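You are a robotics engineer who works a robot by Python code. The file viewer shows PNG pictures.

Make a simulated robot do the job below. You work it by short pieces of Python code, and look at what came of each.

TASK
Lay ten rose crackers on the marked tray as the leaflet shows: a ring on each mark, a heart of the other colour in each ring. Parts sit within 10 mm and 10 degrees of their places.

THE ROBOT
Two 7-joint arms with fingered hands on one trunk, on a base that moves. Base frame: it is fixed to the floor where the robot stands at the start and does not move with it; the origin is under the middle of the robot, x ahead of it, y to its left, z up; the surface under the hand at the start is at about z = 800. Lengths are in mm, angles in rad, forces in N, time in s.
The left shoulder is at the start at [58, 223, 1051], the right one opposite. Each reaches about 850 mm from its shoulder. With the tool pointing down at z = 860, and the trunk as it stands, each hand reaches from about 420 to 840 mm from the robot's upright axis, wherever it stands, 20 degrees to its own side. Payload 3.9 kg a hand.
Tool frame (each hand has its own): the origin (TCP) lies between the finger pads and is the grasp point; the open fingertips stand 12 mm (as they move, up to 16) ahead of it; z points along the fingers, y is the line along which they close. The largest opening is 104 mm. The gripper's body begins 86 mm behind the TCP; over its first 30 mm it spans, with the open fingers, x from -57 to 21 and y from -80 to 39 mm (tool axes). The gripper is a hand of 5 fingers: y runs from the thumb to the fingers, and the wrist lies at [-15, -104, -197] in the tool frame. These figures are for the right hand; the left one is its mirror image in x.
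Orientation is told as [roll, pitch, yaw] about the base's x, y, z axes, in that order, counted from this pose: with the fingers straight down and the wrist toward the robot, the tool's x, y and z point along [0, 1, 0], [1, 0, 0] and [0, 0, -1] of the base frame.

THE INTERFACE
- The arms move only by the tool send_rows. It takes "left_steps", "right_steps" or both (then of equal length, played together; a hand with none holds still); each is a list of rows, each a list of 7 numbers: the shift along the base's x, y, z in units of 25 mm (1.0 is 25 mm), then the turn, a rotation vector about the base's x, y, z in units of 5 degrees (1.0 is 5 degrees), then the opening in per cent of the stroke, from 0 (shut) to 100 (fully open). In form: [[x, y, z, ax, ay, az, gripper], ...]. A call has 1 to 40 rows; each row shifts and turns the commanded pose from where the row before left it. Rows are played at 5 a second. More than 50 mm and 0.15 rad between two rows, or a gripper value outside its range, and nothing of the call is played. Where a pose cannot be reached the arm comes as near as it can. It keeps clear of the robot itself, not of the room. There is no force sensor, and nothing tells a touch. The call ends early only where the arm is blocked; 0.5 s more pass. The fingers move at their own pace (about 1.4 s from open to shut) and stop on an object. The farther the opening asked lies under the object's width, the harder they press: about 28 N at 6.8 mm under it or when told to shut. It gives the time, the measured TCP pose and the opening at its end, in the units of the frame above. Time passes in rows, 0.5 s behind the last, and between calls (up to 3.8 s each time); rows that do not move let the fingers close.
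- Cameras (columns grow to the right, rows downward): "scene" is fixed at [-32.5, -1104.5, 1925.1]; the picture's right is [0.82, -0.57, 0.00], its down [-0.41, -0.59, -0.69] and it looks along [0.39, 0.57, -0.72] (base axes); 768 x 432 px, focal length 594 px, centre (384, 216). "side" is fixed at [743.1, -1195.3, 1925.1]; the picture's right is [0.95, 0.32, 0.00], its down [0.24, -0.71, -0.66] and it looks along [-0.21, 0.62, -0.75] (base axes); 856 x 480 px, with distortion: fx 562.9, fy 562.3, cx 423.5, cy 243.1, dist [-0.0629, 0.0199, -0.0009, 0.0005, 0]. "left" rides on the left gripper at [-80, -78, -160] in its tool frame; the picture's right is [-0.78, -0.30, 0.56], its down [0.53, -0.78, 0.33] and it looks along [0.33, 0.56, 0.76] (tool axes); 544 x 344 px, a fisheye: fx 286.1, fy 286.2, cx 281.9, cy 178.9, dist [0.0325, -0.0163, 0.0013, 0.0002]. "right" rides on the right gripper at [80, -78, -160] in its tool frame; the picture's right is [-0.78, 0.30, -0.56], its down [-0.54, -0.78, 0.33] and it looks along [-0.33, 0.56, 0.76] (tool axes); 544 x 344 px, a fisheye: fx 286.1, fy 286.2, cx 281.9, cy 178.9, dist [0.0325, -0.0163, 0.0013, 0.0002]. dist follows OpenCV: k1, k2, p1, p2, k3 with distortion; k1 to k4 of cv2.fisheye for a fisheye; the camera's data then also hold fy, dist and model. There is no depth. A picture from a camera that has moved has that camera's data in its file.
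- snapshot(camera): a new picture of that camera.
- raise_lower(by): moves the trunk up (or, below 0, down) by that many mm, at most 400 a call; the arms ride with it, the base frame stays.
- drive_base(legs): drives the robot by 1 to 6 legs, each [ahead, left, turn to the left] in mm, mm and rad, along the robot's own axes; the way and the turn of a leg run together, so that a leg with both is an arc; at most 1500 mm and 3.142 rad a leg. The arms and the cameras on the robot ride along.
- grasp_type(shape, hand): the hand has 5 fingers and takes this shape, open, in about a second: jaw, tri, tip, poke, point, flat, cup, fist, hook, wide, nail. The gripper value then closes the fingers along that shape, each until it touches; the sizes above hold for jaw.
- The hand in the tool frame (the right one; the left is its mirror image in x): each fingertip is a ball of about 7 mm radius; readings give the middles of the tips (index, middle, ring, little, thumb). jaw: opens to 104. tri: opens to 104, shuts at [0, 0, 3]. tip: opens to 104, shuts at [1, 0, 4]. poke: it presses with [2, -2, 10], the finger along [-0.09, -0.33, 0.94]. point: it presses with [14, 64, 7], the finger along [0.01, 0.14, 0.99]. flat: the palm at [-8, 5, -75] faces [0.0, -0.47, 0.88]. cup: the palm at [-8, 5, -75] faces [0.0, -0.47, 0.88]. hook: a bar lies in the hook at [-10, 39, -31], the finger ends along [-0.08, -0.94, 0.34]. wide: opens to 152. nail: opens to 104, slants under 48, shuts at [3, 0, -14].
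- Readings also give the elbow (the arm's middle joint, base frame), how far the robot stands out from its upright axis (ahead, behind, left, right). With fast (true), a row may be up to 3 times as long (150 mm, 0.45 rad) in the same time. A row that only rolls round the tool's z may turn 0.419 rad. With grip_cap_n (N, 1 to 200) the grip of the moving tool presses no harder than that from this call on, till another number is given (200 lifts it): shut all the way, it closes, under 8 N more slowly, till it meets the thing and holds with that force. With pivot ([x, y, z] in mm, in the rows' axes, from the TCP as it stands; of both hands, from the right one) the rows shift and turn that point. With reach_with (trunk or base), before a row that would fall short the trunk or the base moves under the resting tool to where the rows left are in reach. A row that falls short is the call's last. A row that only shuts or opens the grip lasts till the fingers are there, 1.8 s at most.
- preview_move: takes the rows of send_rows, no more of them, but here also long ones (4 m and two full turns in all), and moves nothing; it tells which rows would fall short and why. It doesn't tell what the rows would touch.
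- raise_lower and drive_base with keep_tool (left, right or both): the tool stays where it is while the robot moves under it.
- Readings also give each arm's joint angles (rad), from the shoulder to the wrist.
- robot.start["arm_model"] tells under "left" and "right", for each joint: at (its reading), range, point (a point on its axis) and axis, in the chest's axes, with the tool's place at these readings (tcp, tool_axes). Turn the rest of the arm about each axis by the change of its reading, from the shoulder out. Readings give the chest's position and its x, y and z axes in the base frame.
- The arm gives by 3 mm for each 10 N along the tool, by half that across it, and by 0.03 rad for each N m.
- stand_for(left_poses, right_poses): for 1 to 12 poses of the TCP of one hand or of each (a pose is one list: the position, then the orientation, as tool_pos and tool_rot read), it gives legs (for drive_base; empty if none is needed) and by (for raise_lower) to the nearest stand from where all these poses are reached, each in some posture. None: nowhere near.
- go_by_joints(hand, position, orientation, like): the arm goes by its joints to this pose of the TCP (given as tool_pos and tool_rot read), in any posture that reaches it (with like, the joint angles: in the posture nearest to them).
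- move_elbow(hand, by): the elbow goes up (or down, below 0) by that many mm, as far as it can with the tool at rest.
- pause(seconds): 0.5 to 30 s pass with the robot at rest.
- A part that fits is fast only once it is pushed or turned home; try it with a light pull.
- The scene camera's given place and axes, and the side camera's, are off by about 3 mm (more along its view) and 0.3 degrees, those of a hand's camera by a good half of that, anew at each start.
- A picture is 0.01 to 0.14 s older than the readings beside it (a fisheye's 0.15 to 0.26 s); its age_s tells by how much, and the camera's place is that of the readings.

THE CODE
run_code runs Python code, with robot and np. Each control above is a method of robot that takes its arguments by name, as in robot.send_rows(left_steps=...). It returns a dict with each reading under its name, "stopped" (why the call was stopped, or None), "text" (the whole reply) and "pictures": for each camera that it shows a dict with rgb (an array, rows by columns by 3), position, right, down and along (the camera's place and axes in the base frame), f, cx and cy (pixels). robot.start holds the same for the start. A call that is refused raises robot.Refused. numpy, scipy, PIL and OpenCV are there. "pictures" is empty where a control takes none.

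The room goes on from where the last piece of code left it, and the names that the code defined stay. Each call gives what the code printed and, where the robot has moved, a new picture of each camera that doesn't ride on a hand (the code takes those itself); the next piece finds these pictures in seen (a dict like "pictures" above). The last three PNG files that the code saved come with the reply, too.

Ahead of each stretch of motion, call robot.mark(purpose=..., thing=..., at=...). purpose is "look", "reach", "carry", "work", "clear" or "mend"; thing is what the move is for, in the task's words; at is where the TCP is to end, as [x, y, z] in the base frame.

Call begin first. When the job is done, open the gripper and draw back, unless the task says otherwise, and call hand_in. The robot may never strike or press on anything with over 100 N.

Request:
begin()

```text
The code runs in /workdir/runs/start0.
time_s: 0.0
left_tool_pos: [531.8, 33.7, 1148.6]
left_tool_rot: [0.002, 0.0, 0.001]
left_gripper_width: 103.7
left_shape: jaw
left_fingertips: [[-5.8, 58.5, 3.0], [11.1, 58.9, 3.9], [28.2, 59.8, -0.1], [44.0, 56.6, -18.7], [0.1, -59.0, 1.7]]
left_joint angles: [2.185, 0.29, -1.22, 1.424, -1.81, 1.826, -2.07]
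left_elbow: [342.2, 298.9, 1194.1]
right_tool_pos: [438.1, -378.2, 1022.0]
right_tool_rot: [0.002, 0.003, 0.0]
right_gripper_width: 103.9
right_shape: jaw
right_fingertips: [[6.3, 57.5, 1.7], [-11.3, 59.0, 4.0], [-27.5, 59.3, 0.4], [-43.3, 56.6, -18.8], [0.2, -59.7, 1.4]]
right_joint angles: [0.26, 1.943, 0.251, 2.04, 1.721, -1.14, 0.585]
right_elbow: [65.9, -526.2, 1176.0]
trunk travel left (down, up): [-175.0, 216.0]
robot x, y, heading: [2.8, 1.1, -0.007]
stands out: [608.0, 424.0, 371.0, 606.0]
chest position: [19.5, -2.4, 1056.7]
chest axes: [[0.9858, 0.0003, -0.1679], [0.0, 1.0, 0.0016], [0.1679, -0.0016, 0.9858]]
at 0 s; pictures: scene, side
```

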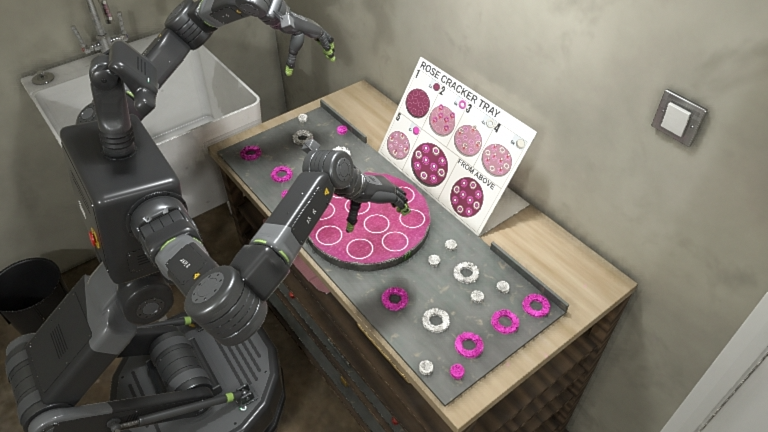

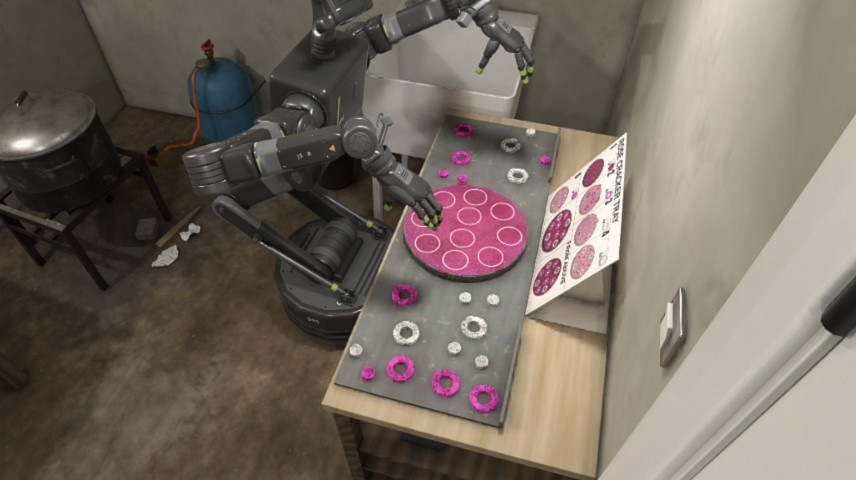

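```python
from PIL import Image
import cv2, json
print(robot.start.keys())
P={}
for c in ['scene','side','left','right']:
    r=robot.snapshot(camera=c)
    p=r['pictures'][c]
    P[c]=p
    print(c,{k:v for k,v in p.items() if k!='rgb'})
    Image.fromarray(p['rgb']).save(f'{c}0.png')
def up(im,box,s,name):
    Image.fromarray(im).crop(box).resize(((box[2]-box[0])*s,(box[3]-box[1])*s),Image.LANCZOS).save(name)
up(P['scene']['rgb'],(370,45,550,245),6,'a.png')
up(P['left']['rgb'],(0,0,544,344),2,'l.png')
up(P['right']['rgb'],(0,0,544,344),2,'r.png')
print(robot.start['arm_model'])
```

```text
dict_keys(['stopped', 'text', 'time_s', 'left_tool_pos', 'left_tool_rot', 'left_gripper_width', 'left_shape', 'left_fingertips', 'left_joint angles', 'left_elbow', 'right_tool_pos', 'right_tool_rot', 'right_gripper_width', 'right_shape', 'right_fingertips', 'right_joint angles', 'right_elbow', 'trunk travel left (down, up)', 'robot x, y, heading', 'stands out', 'chest position', 'chest axes', 'pictures', 'arm_model'])
scene {'position': array([  -32.5, -1104.5,  1925.1]), 'right': array([ 0.8232, -0.5678,  0.    ]), 'down': array([-0.4101, -0.5947, -0.6915]), 'along': array([ 0.3926,  0.5692, -0.7224]), 'f': 593.5, 'cx': 384.0, 'cy': 216.0, 'age_s': 0.081}
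side {'position': array([  743.1, -1195.3,  1925.1]), 'right': array([0.946 , 0.3242, 0.    ]), 'down': array([ 0.2446, -0.7137, -0.6563]), 'along': array([-0.2128,  0.6209, -0.7545]), 'f': 562.9, 'cx': 423.5, 'cy': 243.1, 'fy': 562.3, 'dist': array([-0.0629,  0.0199, -0.0009,  0.0005,  0.    ]), 'model': 'radial', 'age_s': 0.079}
left {'position': array([ 455. ,  -47.4, 1308. ]), 'right': array([-0.2972, -0.7757, -0.5566]), 'down': array([-0.7773,  0.5351, -0.3307]), 'along': array([ 0.5544,  0.3343, -0.7621]), 'f': 286.1, 'cx': 281.9, 'cy': 178.9, 'fy': 286.2, 'dist': array([ 0.0325, -0.0163,  0.0013,  0.0002]), 'model': 'fisheye', 'age_s': 0.198}
right {'position': array([ 360.7, -297.5, 1184.5]), 'right': array([ 0.297, -0.777,  0.555]), 'down': array([-0.7772, -0.5343, -0.3323]), 'along': array([ 0.5548, -0.3327, -0.7626]), 'f': 286.1, 'cx': 281.9, 'cy': 178.9, 'fy': 286.2, 'dist': array([ 0.0325, -0.0163,  0.0013,  0.0002]), 'model': 'fisheye', 'age_s': 0.212}
{'left': {'at': [2.18445, 0.28955, -1.22033, 1.42471, -1.80991, 1.82561, -2.07048], 'range': [[-1.15192, 2.96706], [-0.40143, 2.56563], [-2.56563, 2.56563], [0.03491, 2.51327], [-2.86234, 2.86234], [-2.00713, 2.00713], [-3.00197, 3.00197]], 'point': [[38.5, 155.2, 0.2], [38.5, 224.8, 0.1], [115.5, 252.9, 54.4], [295.4, 300.5, 189.8], [323.9, 226.7, 249.0], [351.5, 52.3, 354.4], [391.5, 52.2, 316.7]], 'axis': [[-0.0003, -1.0, 0.0016], [-0.5769, 0.0015, 0.8168], [-0.7829, -0.2861, -0.5525], [0.6218, -0.3303, -0.7101], [-0.1345, 0.8482, -0.5123], [0.6023, 0.4805, 0.6375], [-0.7276, 0.0018, 0.686]], 'slides': [False, False, False, False, False, False, False], 'tcp': [487.6, 36.8, 177.6], 'tool_axes': [[0.0003, 1.0, -0.0023], [0.9858, 0.0001, 0.1682], [0.1682, -0.0023, -0.9857]]}, 'right': {'at': [0.26058, 1.94342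, 0.2515, 2.04029, 1.72002, -1.14022, 0.58521], 'range': [[-1.15192, 2.96706], [-0.40143, 2.56563], [-2.56563, 2.56563], [0.03491, 2.51327], [-2.86234, 2.86234], [-2.00713, 2.00713], [-3.00197, 3.00197]], 'point': [[38.4, -151.8, 0.7], [38.4, -221.3, 0.8], [29.1, -312.8, 35.5], [25.0, -524.5, 126.0], [110.9, -491.6, 162.1], [280.2, -388.3, 216.2], [320.2, -388.4, 178.5]], 'axis': [[-0.0003, -1.0, 0.0016], [-0.9659, -0.0002, -0.259], [-0.0945, -0.9308, 0.3531], [-0.474, 0.354, 0.8063], [0.8235, 0.5024, 0.2635], [0.3788, -0.8327, 0.4038], [0.7275, -0.0017, -0.6861]], 'slides': [False, False, False, False, False, False, False], 'tcp': [416.3, -373.7, 39.3], 'tool_axes': [[0.0002, 1.0, -0.0023], [0.9858, 0.0002, 0.1681], [0.1681, -0.0023, -0.9858]]}}
at 0 s; pictures: a.png, l.png, r.png
```

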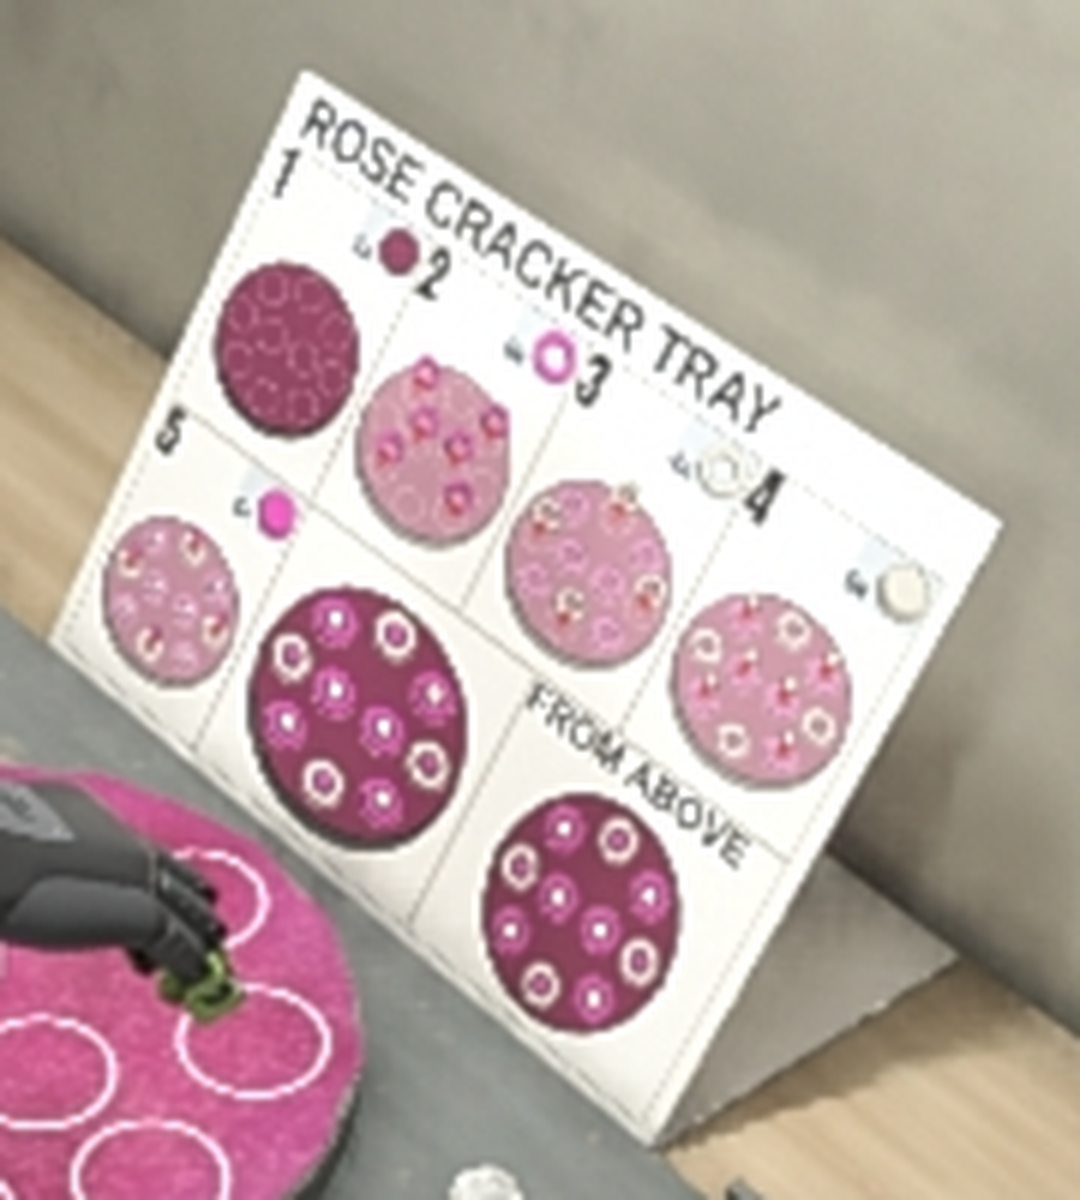

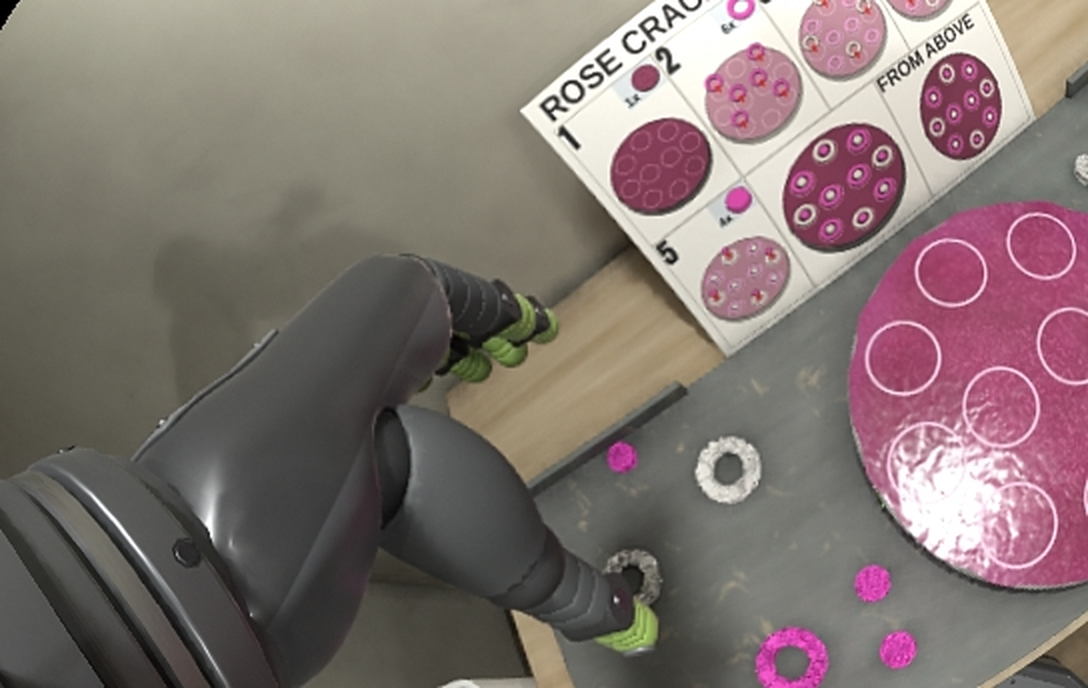

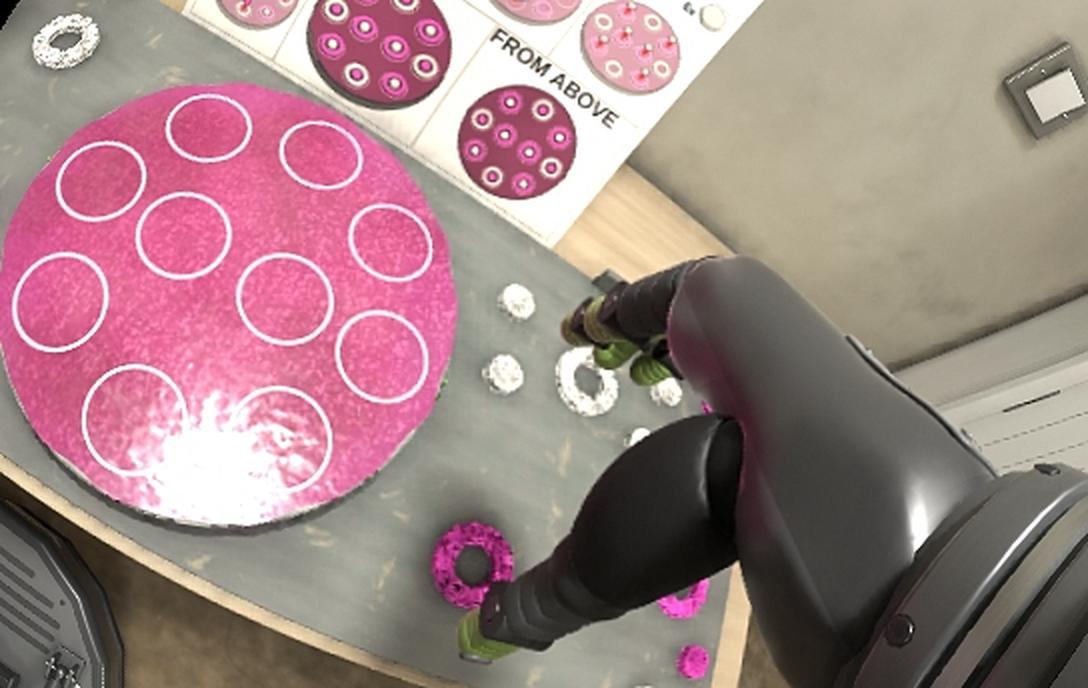

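```python
def proj(p,X):
    X=np.asarray(X,float); d=X-p['position']
    x=d@p['right']; y=d@p['down']; z=d@p['along']
    fx=p['f']; fy=p.get('fy',fx); m=p.get('model')
    if m=='fisheye':
        r=np.hypot(x,y)+1e-9; th=np.arctan2(r,z); k=p['dist']
        td=th*(1+k[0]*th**2+k[1]*th**4+k[2]*th**6+k[3]*th**8)
        a=x/r*td; b=y/r*td
    else:
        a=x/z; b=y/z
        if m=='radial':
            k1,k2,p1,p2,k3=p['dist']; r2=a*a+b*b; s=1+k1*r2+k2*r2**2+k3*r2**3
            a,b=a*s+2*p1*a*b+p2*(r2+2*a*a), b*s+p1*(r2+2*b*b)+2*p2*a*b
    return np.stack([fx*a+p['cx'],fy*b+p['cy']],-1)
def ray(p,uv):
    uv=np.asarray(uv,float).reshape(-1,1,2); fx=p['f']; fy=p.get('fy',fx); m=p.get('model')
    K=np.array([[fx,0,p['cx']],[0,fy,p['cy']],[0,0,1]])
    if m=='fisheye': n=cv2.fisheye.undistortPoints(uv,K,np.array(p['dist']))
    elif m=='radial': n=cv2.undistortPoints(uv,K,np.array(p['dist']))
    else: n=cv2.undistortPoints(uv,K,None)
    n=n.reshape(-1,2)
    d=n[:,:1]*p['right']+n[:,1:]*p['down']+p['along']
    return d/np.linalg.norm(d,axis=1,keepdims=True)
def onz(p,uv,z):
    d=ray(p,uv); t=(z-p['position'][2])/d[:,2]
    return p['position']+d*t[:,None]
def tri(obs):
    A=np.zeros((3,3)); b=np.zeros(3)
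    for p,uv in obs:
        d=ray(p,uv)[0]; M=np.eye(3)-np.outer(d,d); A+=M; b+=M@p['position']
    X=np.linalg.solve(A,b)
    return X,[np.round(proj(p,X)-np.array(uv),1) for p,uv in obs]
def topview(p,z,xr,yr,s=1.0,interp=cv2.INTER_CUBIC):
    # up = +x, left=+y
    xs=np.arange(xr[1],xr[0],-1/s); ys=np.arange(yr[1],yr[0],-1/s)
    X,Y=np.meshgrid(xs,ys,indexing='ij')
    uv=proj(p,np.stack([X,Y,np.full_like(X,z)],-1)).astype(np.float32)
    return cv2.remap(p['rgb'],uv[...,0],uv[...,1],interp)
def grid(im,xr,yr,s,step=50):
    im=im.copy()
    for x in range(int(np.ceil(xr[0]/step)*step),int(xr[1]),step):
        v=int((xr[1]-x)*s); cv2.line(im,(0,v),(8,v),(255,255,0),1); cv2.putText(im,str(x),(10,v+4),0,0.4,(255,255,0),1)
    for y in range(int(np.ceil(yr[0]/step)*step),int(yr[1]),step):
        u=int((yr[1]-y)*s); cv2.line(im,(u,0),(u,8),(255,255,0),1); cv2.putText(im,str(y),(u-15,20),0,0.4,(255,255,0),1)
    return im
xr=(250,850); yr=(-850,450)
for c,n in [('scene','a'),('side','b')]:
    Image.fromarray(grid(topview(P[c],810,xr,yr,1.2),xr,yr,1.2)).save(n+'.png')
Image.fromarray(np.vstack([grid(topview(P[c],810,xr,yr,1.),xr,yr,1.) for c in ['left','right']])).save('c.png')
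```

```text
at 0 s; pictures: a.png, b.png, c.png
```

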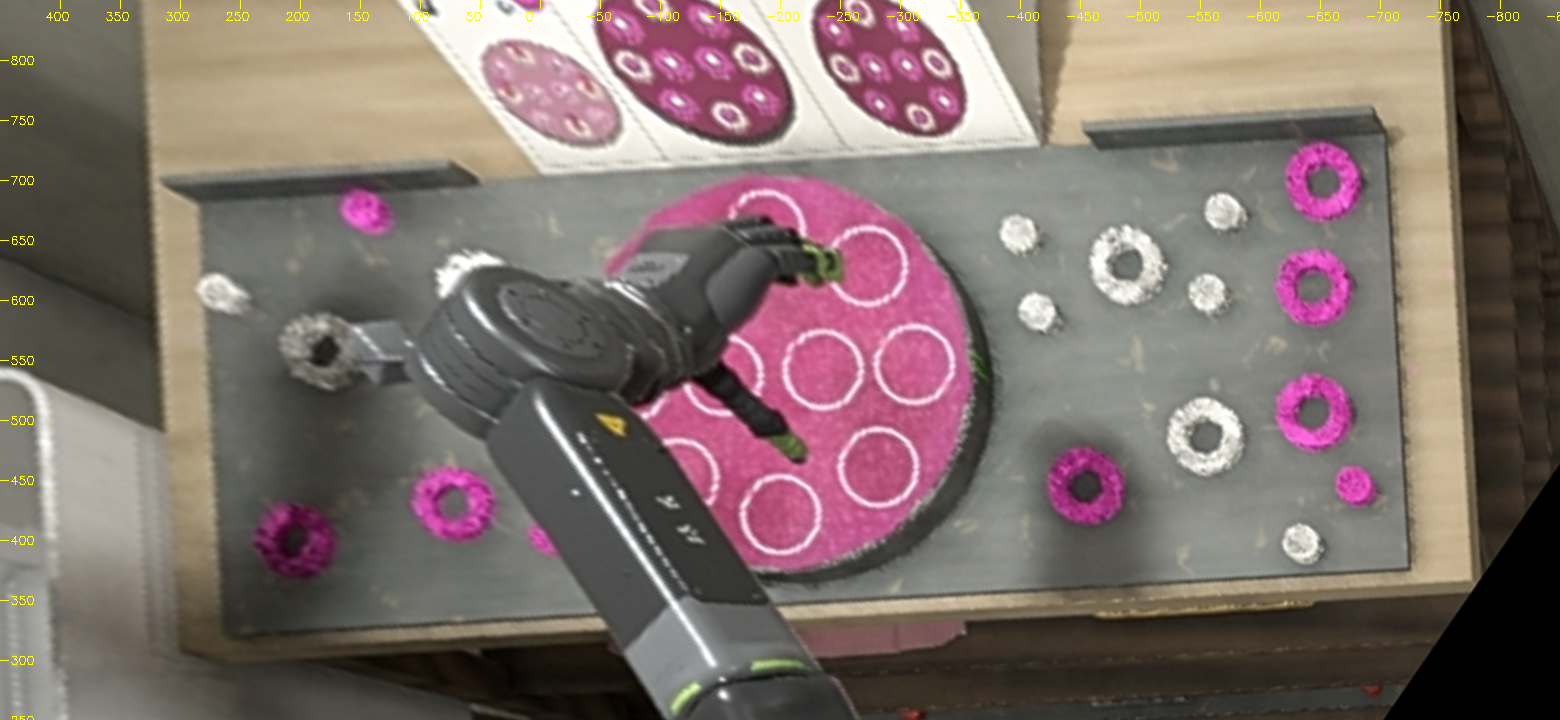

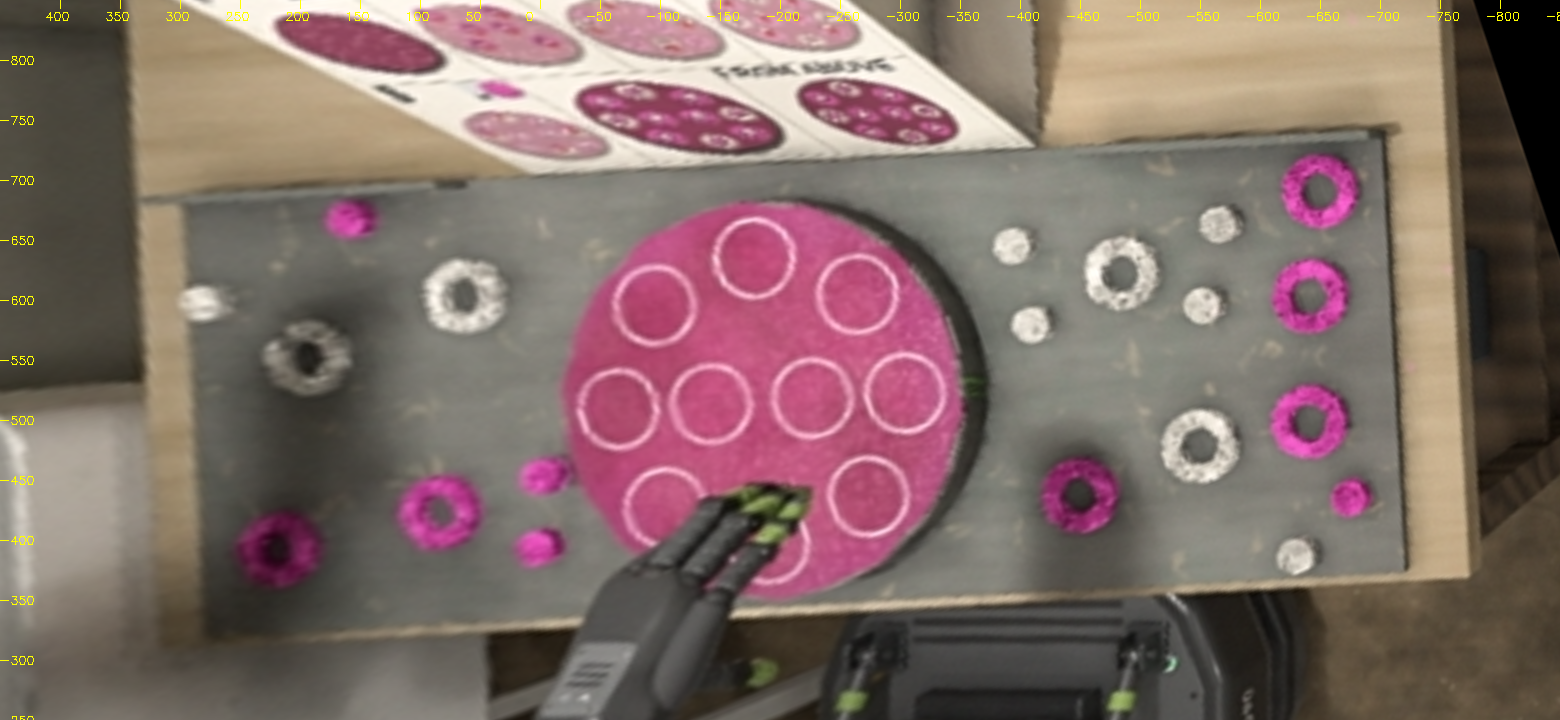

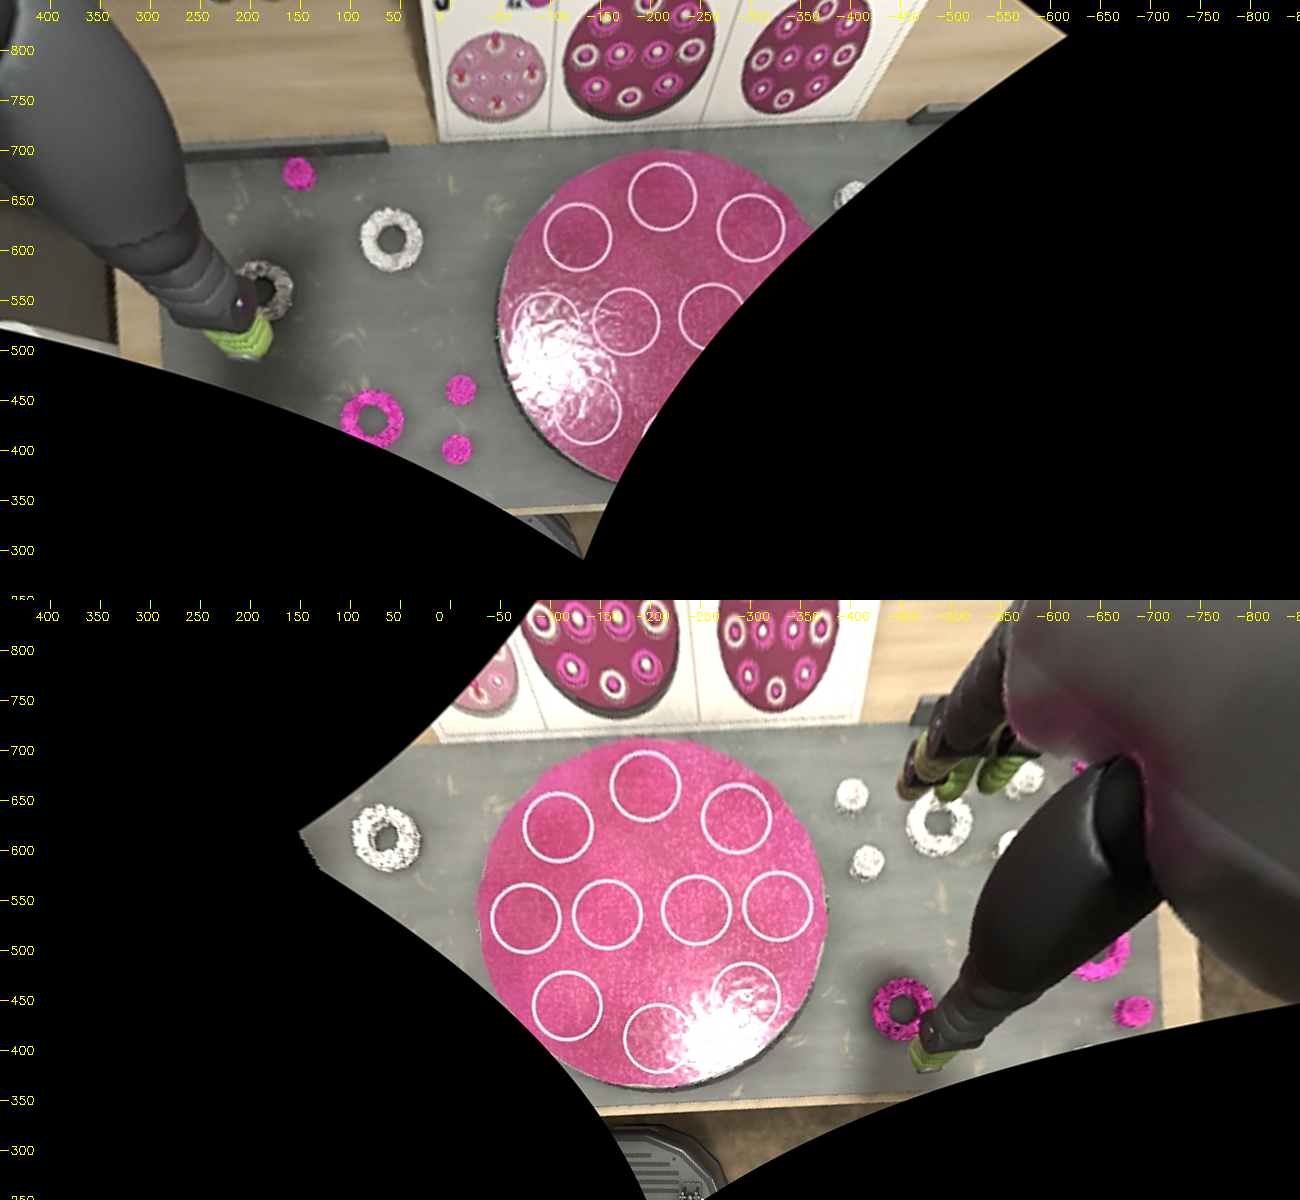

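```python
from scipy.optimize import least_squares, minimize
from scipy import ndimage as ndi
# leaflet plane
# corners: scene (from a.png 6x): TL(303,70) TR(1002,522) BR(655,1145) BL(50,640)
sc=lambda u,v:(370+(u+.5)/6-.5,45+(v+.5)/6-.5)
cs=[sc(303,70),sc(1002,522),sc(655,1145),sc(50,640)]
l2=lambda u,v:((u+.5)/2-.5,(v+.5)/2-.5)
print(tri([(P['scene'],cs[0]),(P['left'],l2(521,111))]))
print(tri([(P['scene'],cs[3]),(P['left'],l2(728,355))]))
print(tri([(P['scene'],cs[2]),(P['left'],l2(1033,118)),(P['right'],l2(551,245))]))
TL=tri([(P['scene'],cs[0]),(P['left'],l2(521,111))])[0]
BL=tri([(P['scene'],cs[3]),(P['left'],l2(728,355))])[0]
BR=tri([(P['scene'],cs[2]),(P['left'],l2(1033,118)),(P['right'],l2(551,245))])[0]
def plane(p,O,U,V,s):
    a=np.arange(-10,np.linalg.norm(U)+10,1/s); b=np.arange(-10,np.linalg.norm(V)+10,1/s)
    B,A=np.meshgrid(b,a,indexing='ij')
    X=O+A[...,None]*U/np.linalg.norm(U)+B[...,None]*V/np.linalg.norm(V)
    uv=proj(p,X).astype(np.float32); return cv2.remap(p['rgb'],uv[...,0],uv[...,1],cv2.INTER_CUBIC)
for c,n in [('scene','a'),('left','b'),('right','c')]:
    Image.fromarray(plane(P[c],TL,BR-BL,BL-TL,3)).save(n+'.png')
```

```text
(array([ 861.31669037,   17.87254709, 1060.47356393]), [array([ 0.1, -0.6]), array([0.9, 0.5])])
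(array([714.76931911,   9.76779885, 798.66009183]), [array([ 0.1, -0.1]), array([0.1, 0.2])])
(array([ 739.43771553, -410.1567004 ,  799.99387923]), [array([-0. , -0.4]), array([-0.3, -0.5]), array([-0.3,  1. ])])
at 0 s; pictures: a.png, b.png, c.png
```

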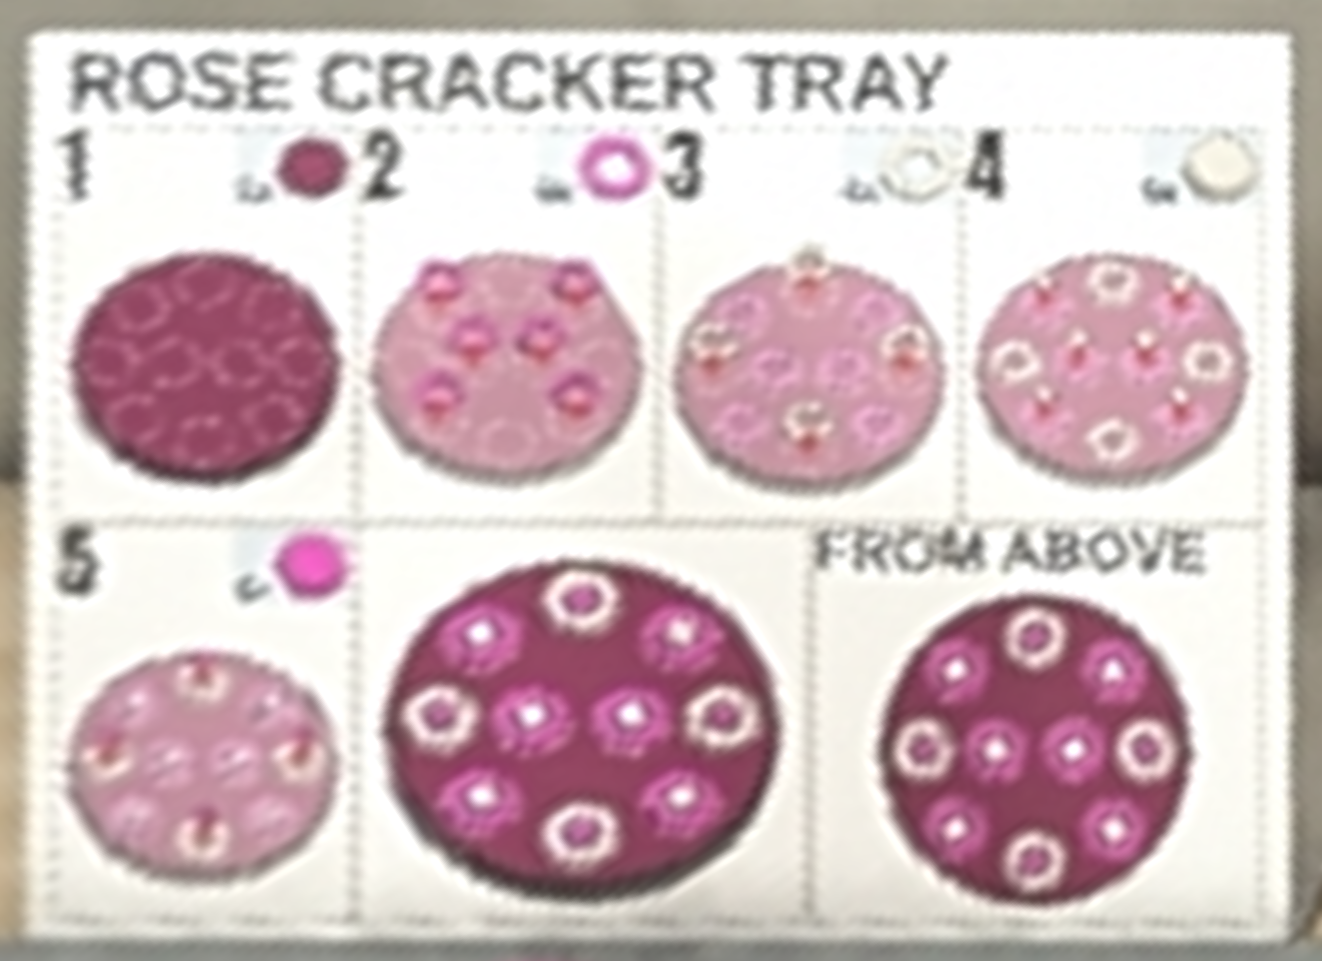

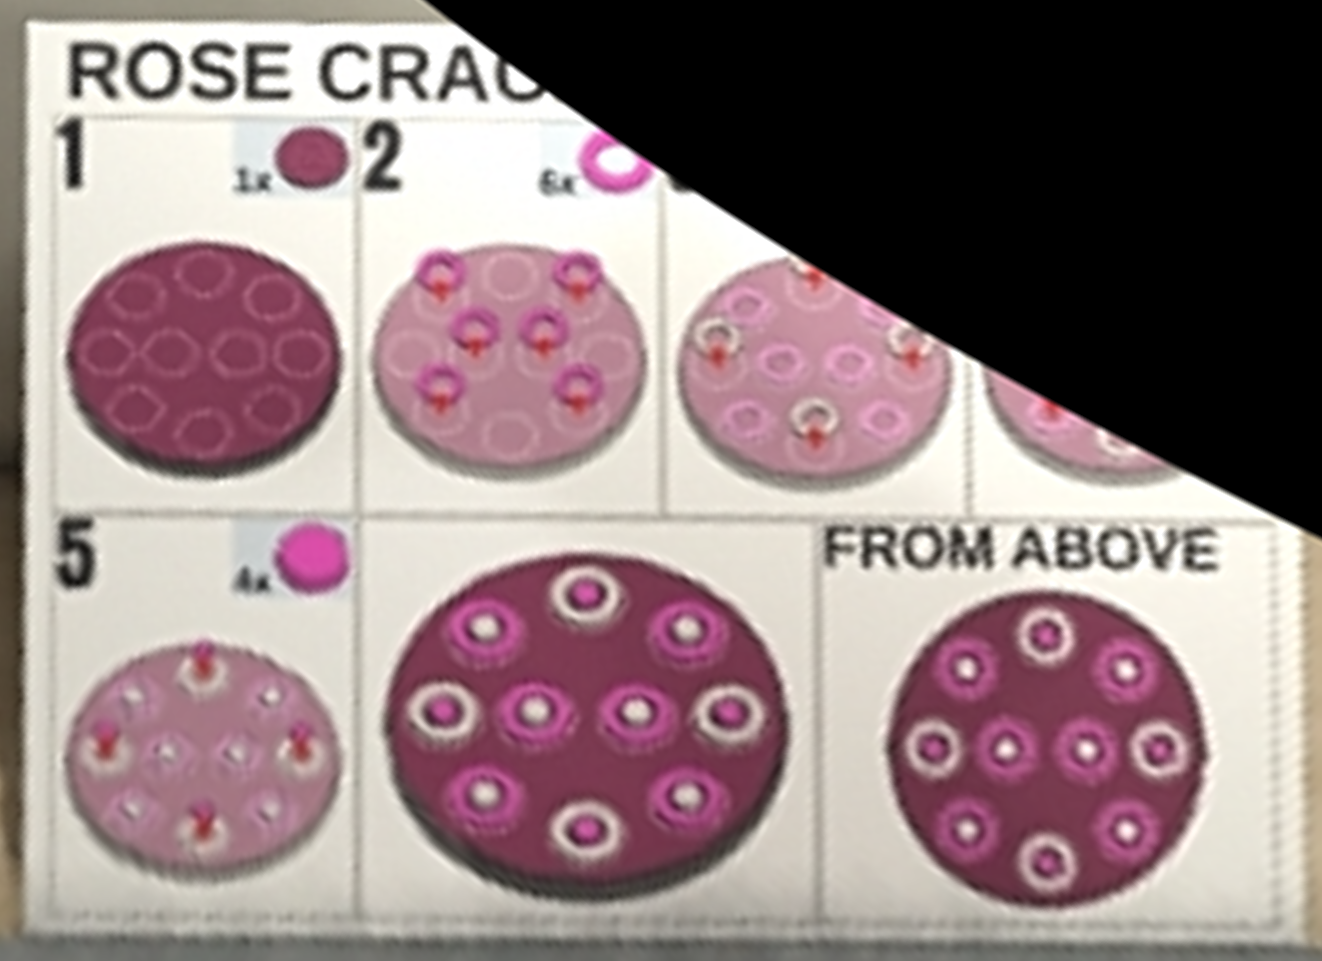

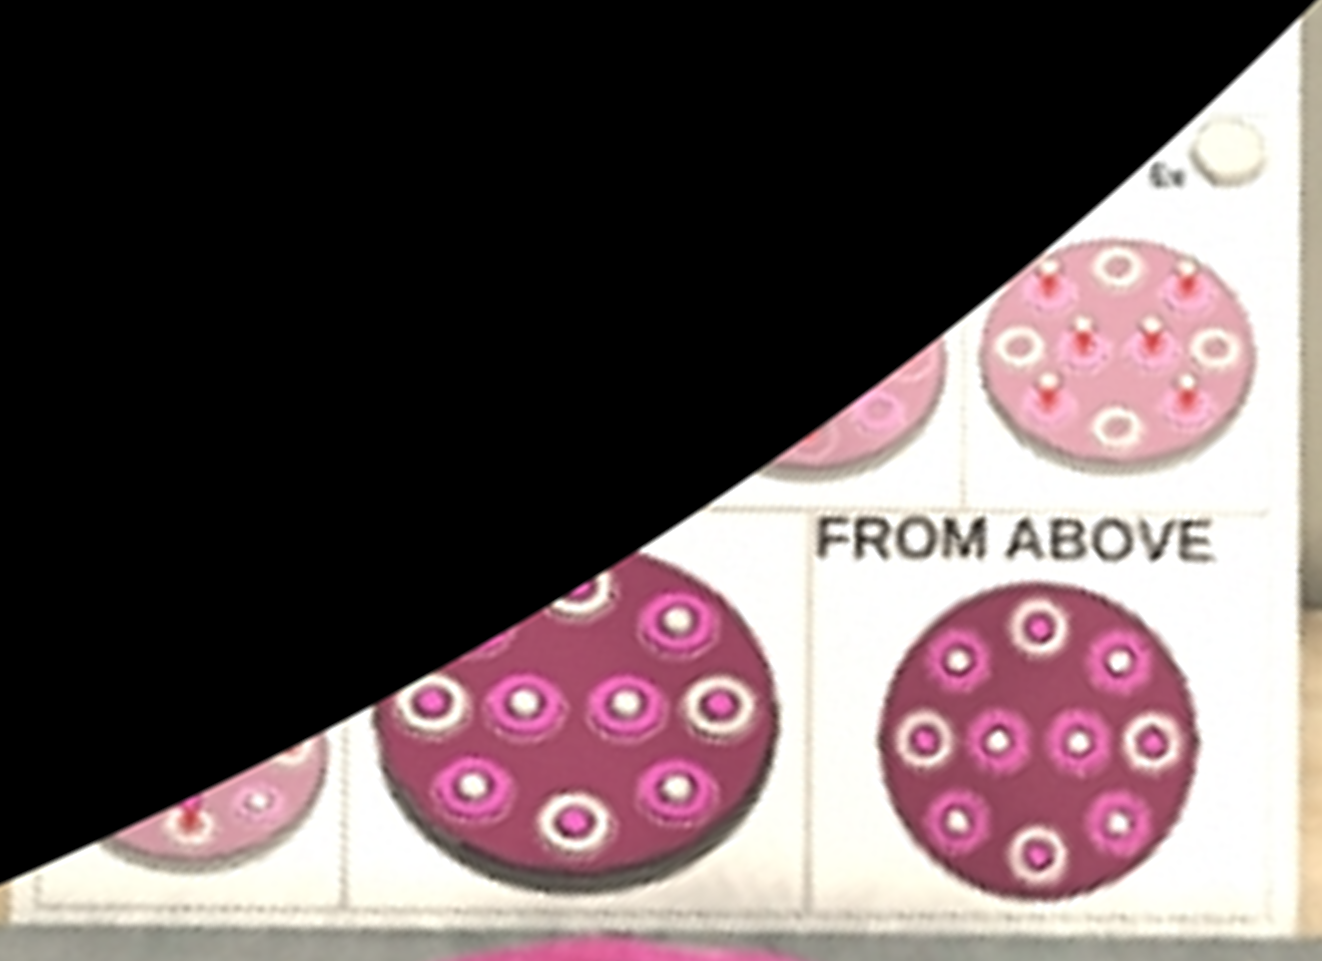

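```python
def snap(c,n=1):
    ps=[robot.snapshot(camera=c)['pictures'][c] for i in range(n)]
    p=dict(ps[-1]); p['rgb']=np.mean([q['rgb'].astype(float) for q in ps],0).round().astype(np.uint8); return p
for c in P: P[c]=snap(c,4)
def samp(img,uv):
    return ndi.map_coordinates(img,[uv[...,1],uv[...,0]],order=1,mode='nearest')
def fitcirc(p,c0,z,r0=31.5):
    g=p['rgb'][...,1].astype(float); g=g-ndi.gaussian_filter(g,3)
    g=ndi.gaussian_filter(g,0.6)
    a=np.linspace(0,2*np.pi,120,endpoint=False)
    def f(v):
        X=np.stack([v[0]+v[2]*np.cos(a),v[1]+v[2]*np.sin(a),np.full_like(a,z)],-1)
        return -samp(g,proj(p,X)).mean()
    best=min(((f([c0[0]+i,c0[1]+j,r0]),i,j) for i in range(-12,13,2) for j in range(-12,13,2)))
    r=minimize(f,[c0[0]+best[1],c0[1]+best[2],r0],method='Nelder-Mead',options=dict(initial_simplex=np.array([c0[0]+best[1],c0[1]+best[2],r0])+np.vstack([np.zeros(3),np.eye(3)])))
    return r.x,-r.fun
C0=np.array([522,-205.]); th=np.radians(3.2)
ex=np.array([np.cos(th),np.sin(th)]); ey=np.array([-np.sin(th),np.cos(th)])
names=['N','NW','W','SW','S','SE','E','NE']
M0={n:C0+117*(np.cos(i*np.pi/4)*ex+np.sin(i*np.pi/4)*ey) for i,n in enumerate(names)}
M0['IW']=C0+41*ey; M0['IE']=C0-41*ey
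F={}
for n in M0:
    s=n+': '
    for c in P:
        v,q=fitcirc(P[c],M0[n],834); F[n,c]=(v,q)
        s+=f'{c} {np.round(v,1)} q{q:.0f} | '
    print(s)
up(P['right']['rgb'],(200,120,400,344),5,'a.png')
up(P['left']['rgb'],(290,200,490,344),6,'b.png')
up(P['side']['rgb'],(340,270,520,430),7,'c.png')
```

```text
N: scene [ 645.9 -207.9   28.9] q24 | side [ 637.5 -200.1   31.2] q46 | left [ 644.1 -204.    31.2] q58 | right [ 644.7 -201.5   31.6] q73 | 
NW: scene [ 592.3 -118.7   30.1] q5 | side [ 599.  -119.1   31. ] q39 | left [ 605.6 -123.5   31.1] q59 | right [ 606.2 -119.9   31.5] q79 | 
W: scene [516.4 -92.5  31.5] q14 | side [514.6 -89.4  30.9] q38 | left [521.4 -93.9  31.1] q18 | right [521.  -89.6  31.6] q85 | 
SW: scene [ 444.4 -139.7   27.1] q28 | side [ 434.2 -127.4   30.9] q27 | left [ 440.3 -132.7   31.2] q36 | right [ 439.2 -128.4   31.5] q85 | 
S: scene [ 411.7 -219.9   30.8] q60 | side [ 406.  -211.4   32.2] q24 | left [ 418.7 -216.6    0. ] q76 | right [ 408.8 -213.7   31.5] q59 | 
SE: scene [ 450.3 -299.8   30.8] q61 | side [ 443.5 -293.4   31.1] q43 | left [ 442.6 -288.9   21.9] q11 | right [ 447.4 -295.2   31.4] q43 | 
E: scene [ 534.1 -328.6   30.8] q55 | side [ 527.6 -323.    31. ] q41 | left [ 539.1 -305.9   12.9] q11 | right [ 532.3 -325.4   31.5] q71 | 
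NE: scene [ 614.5 -290.4   31.1] q47 | side [ 608.1 -284.5   31. ] q42 | left [ 614.3 -288.5   31.1] q55 | right [ 614.4 -286.8   31.5] q70 | 
IW: scene [ 525.4 -172.5   31.1] q35 | side [ 518.5 -165.1   31.2] q35 | left [ 525.1 -169.5   31.1] q48 | right [ 524.6 -166.1   31.5] q78 | 
IE: scene [ 530.1 -253.9   30.7] q56 | side [ 523.6 -247.6   31.2] q38 | left [ 529.5 -251.9   31.3] q38 | right [ 528.8 -249.2   31.6] q73 |
at 0 s; pictures: a.png, b.png, c.png
```

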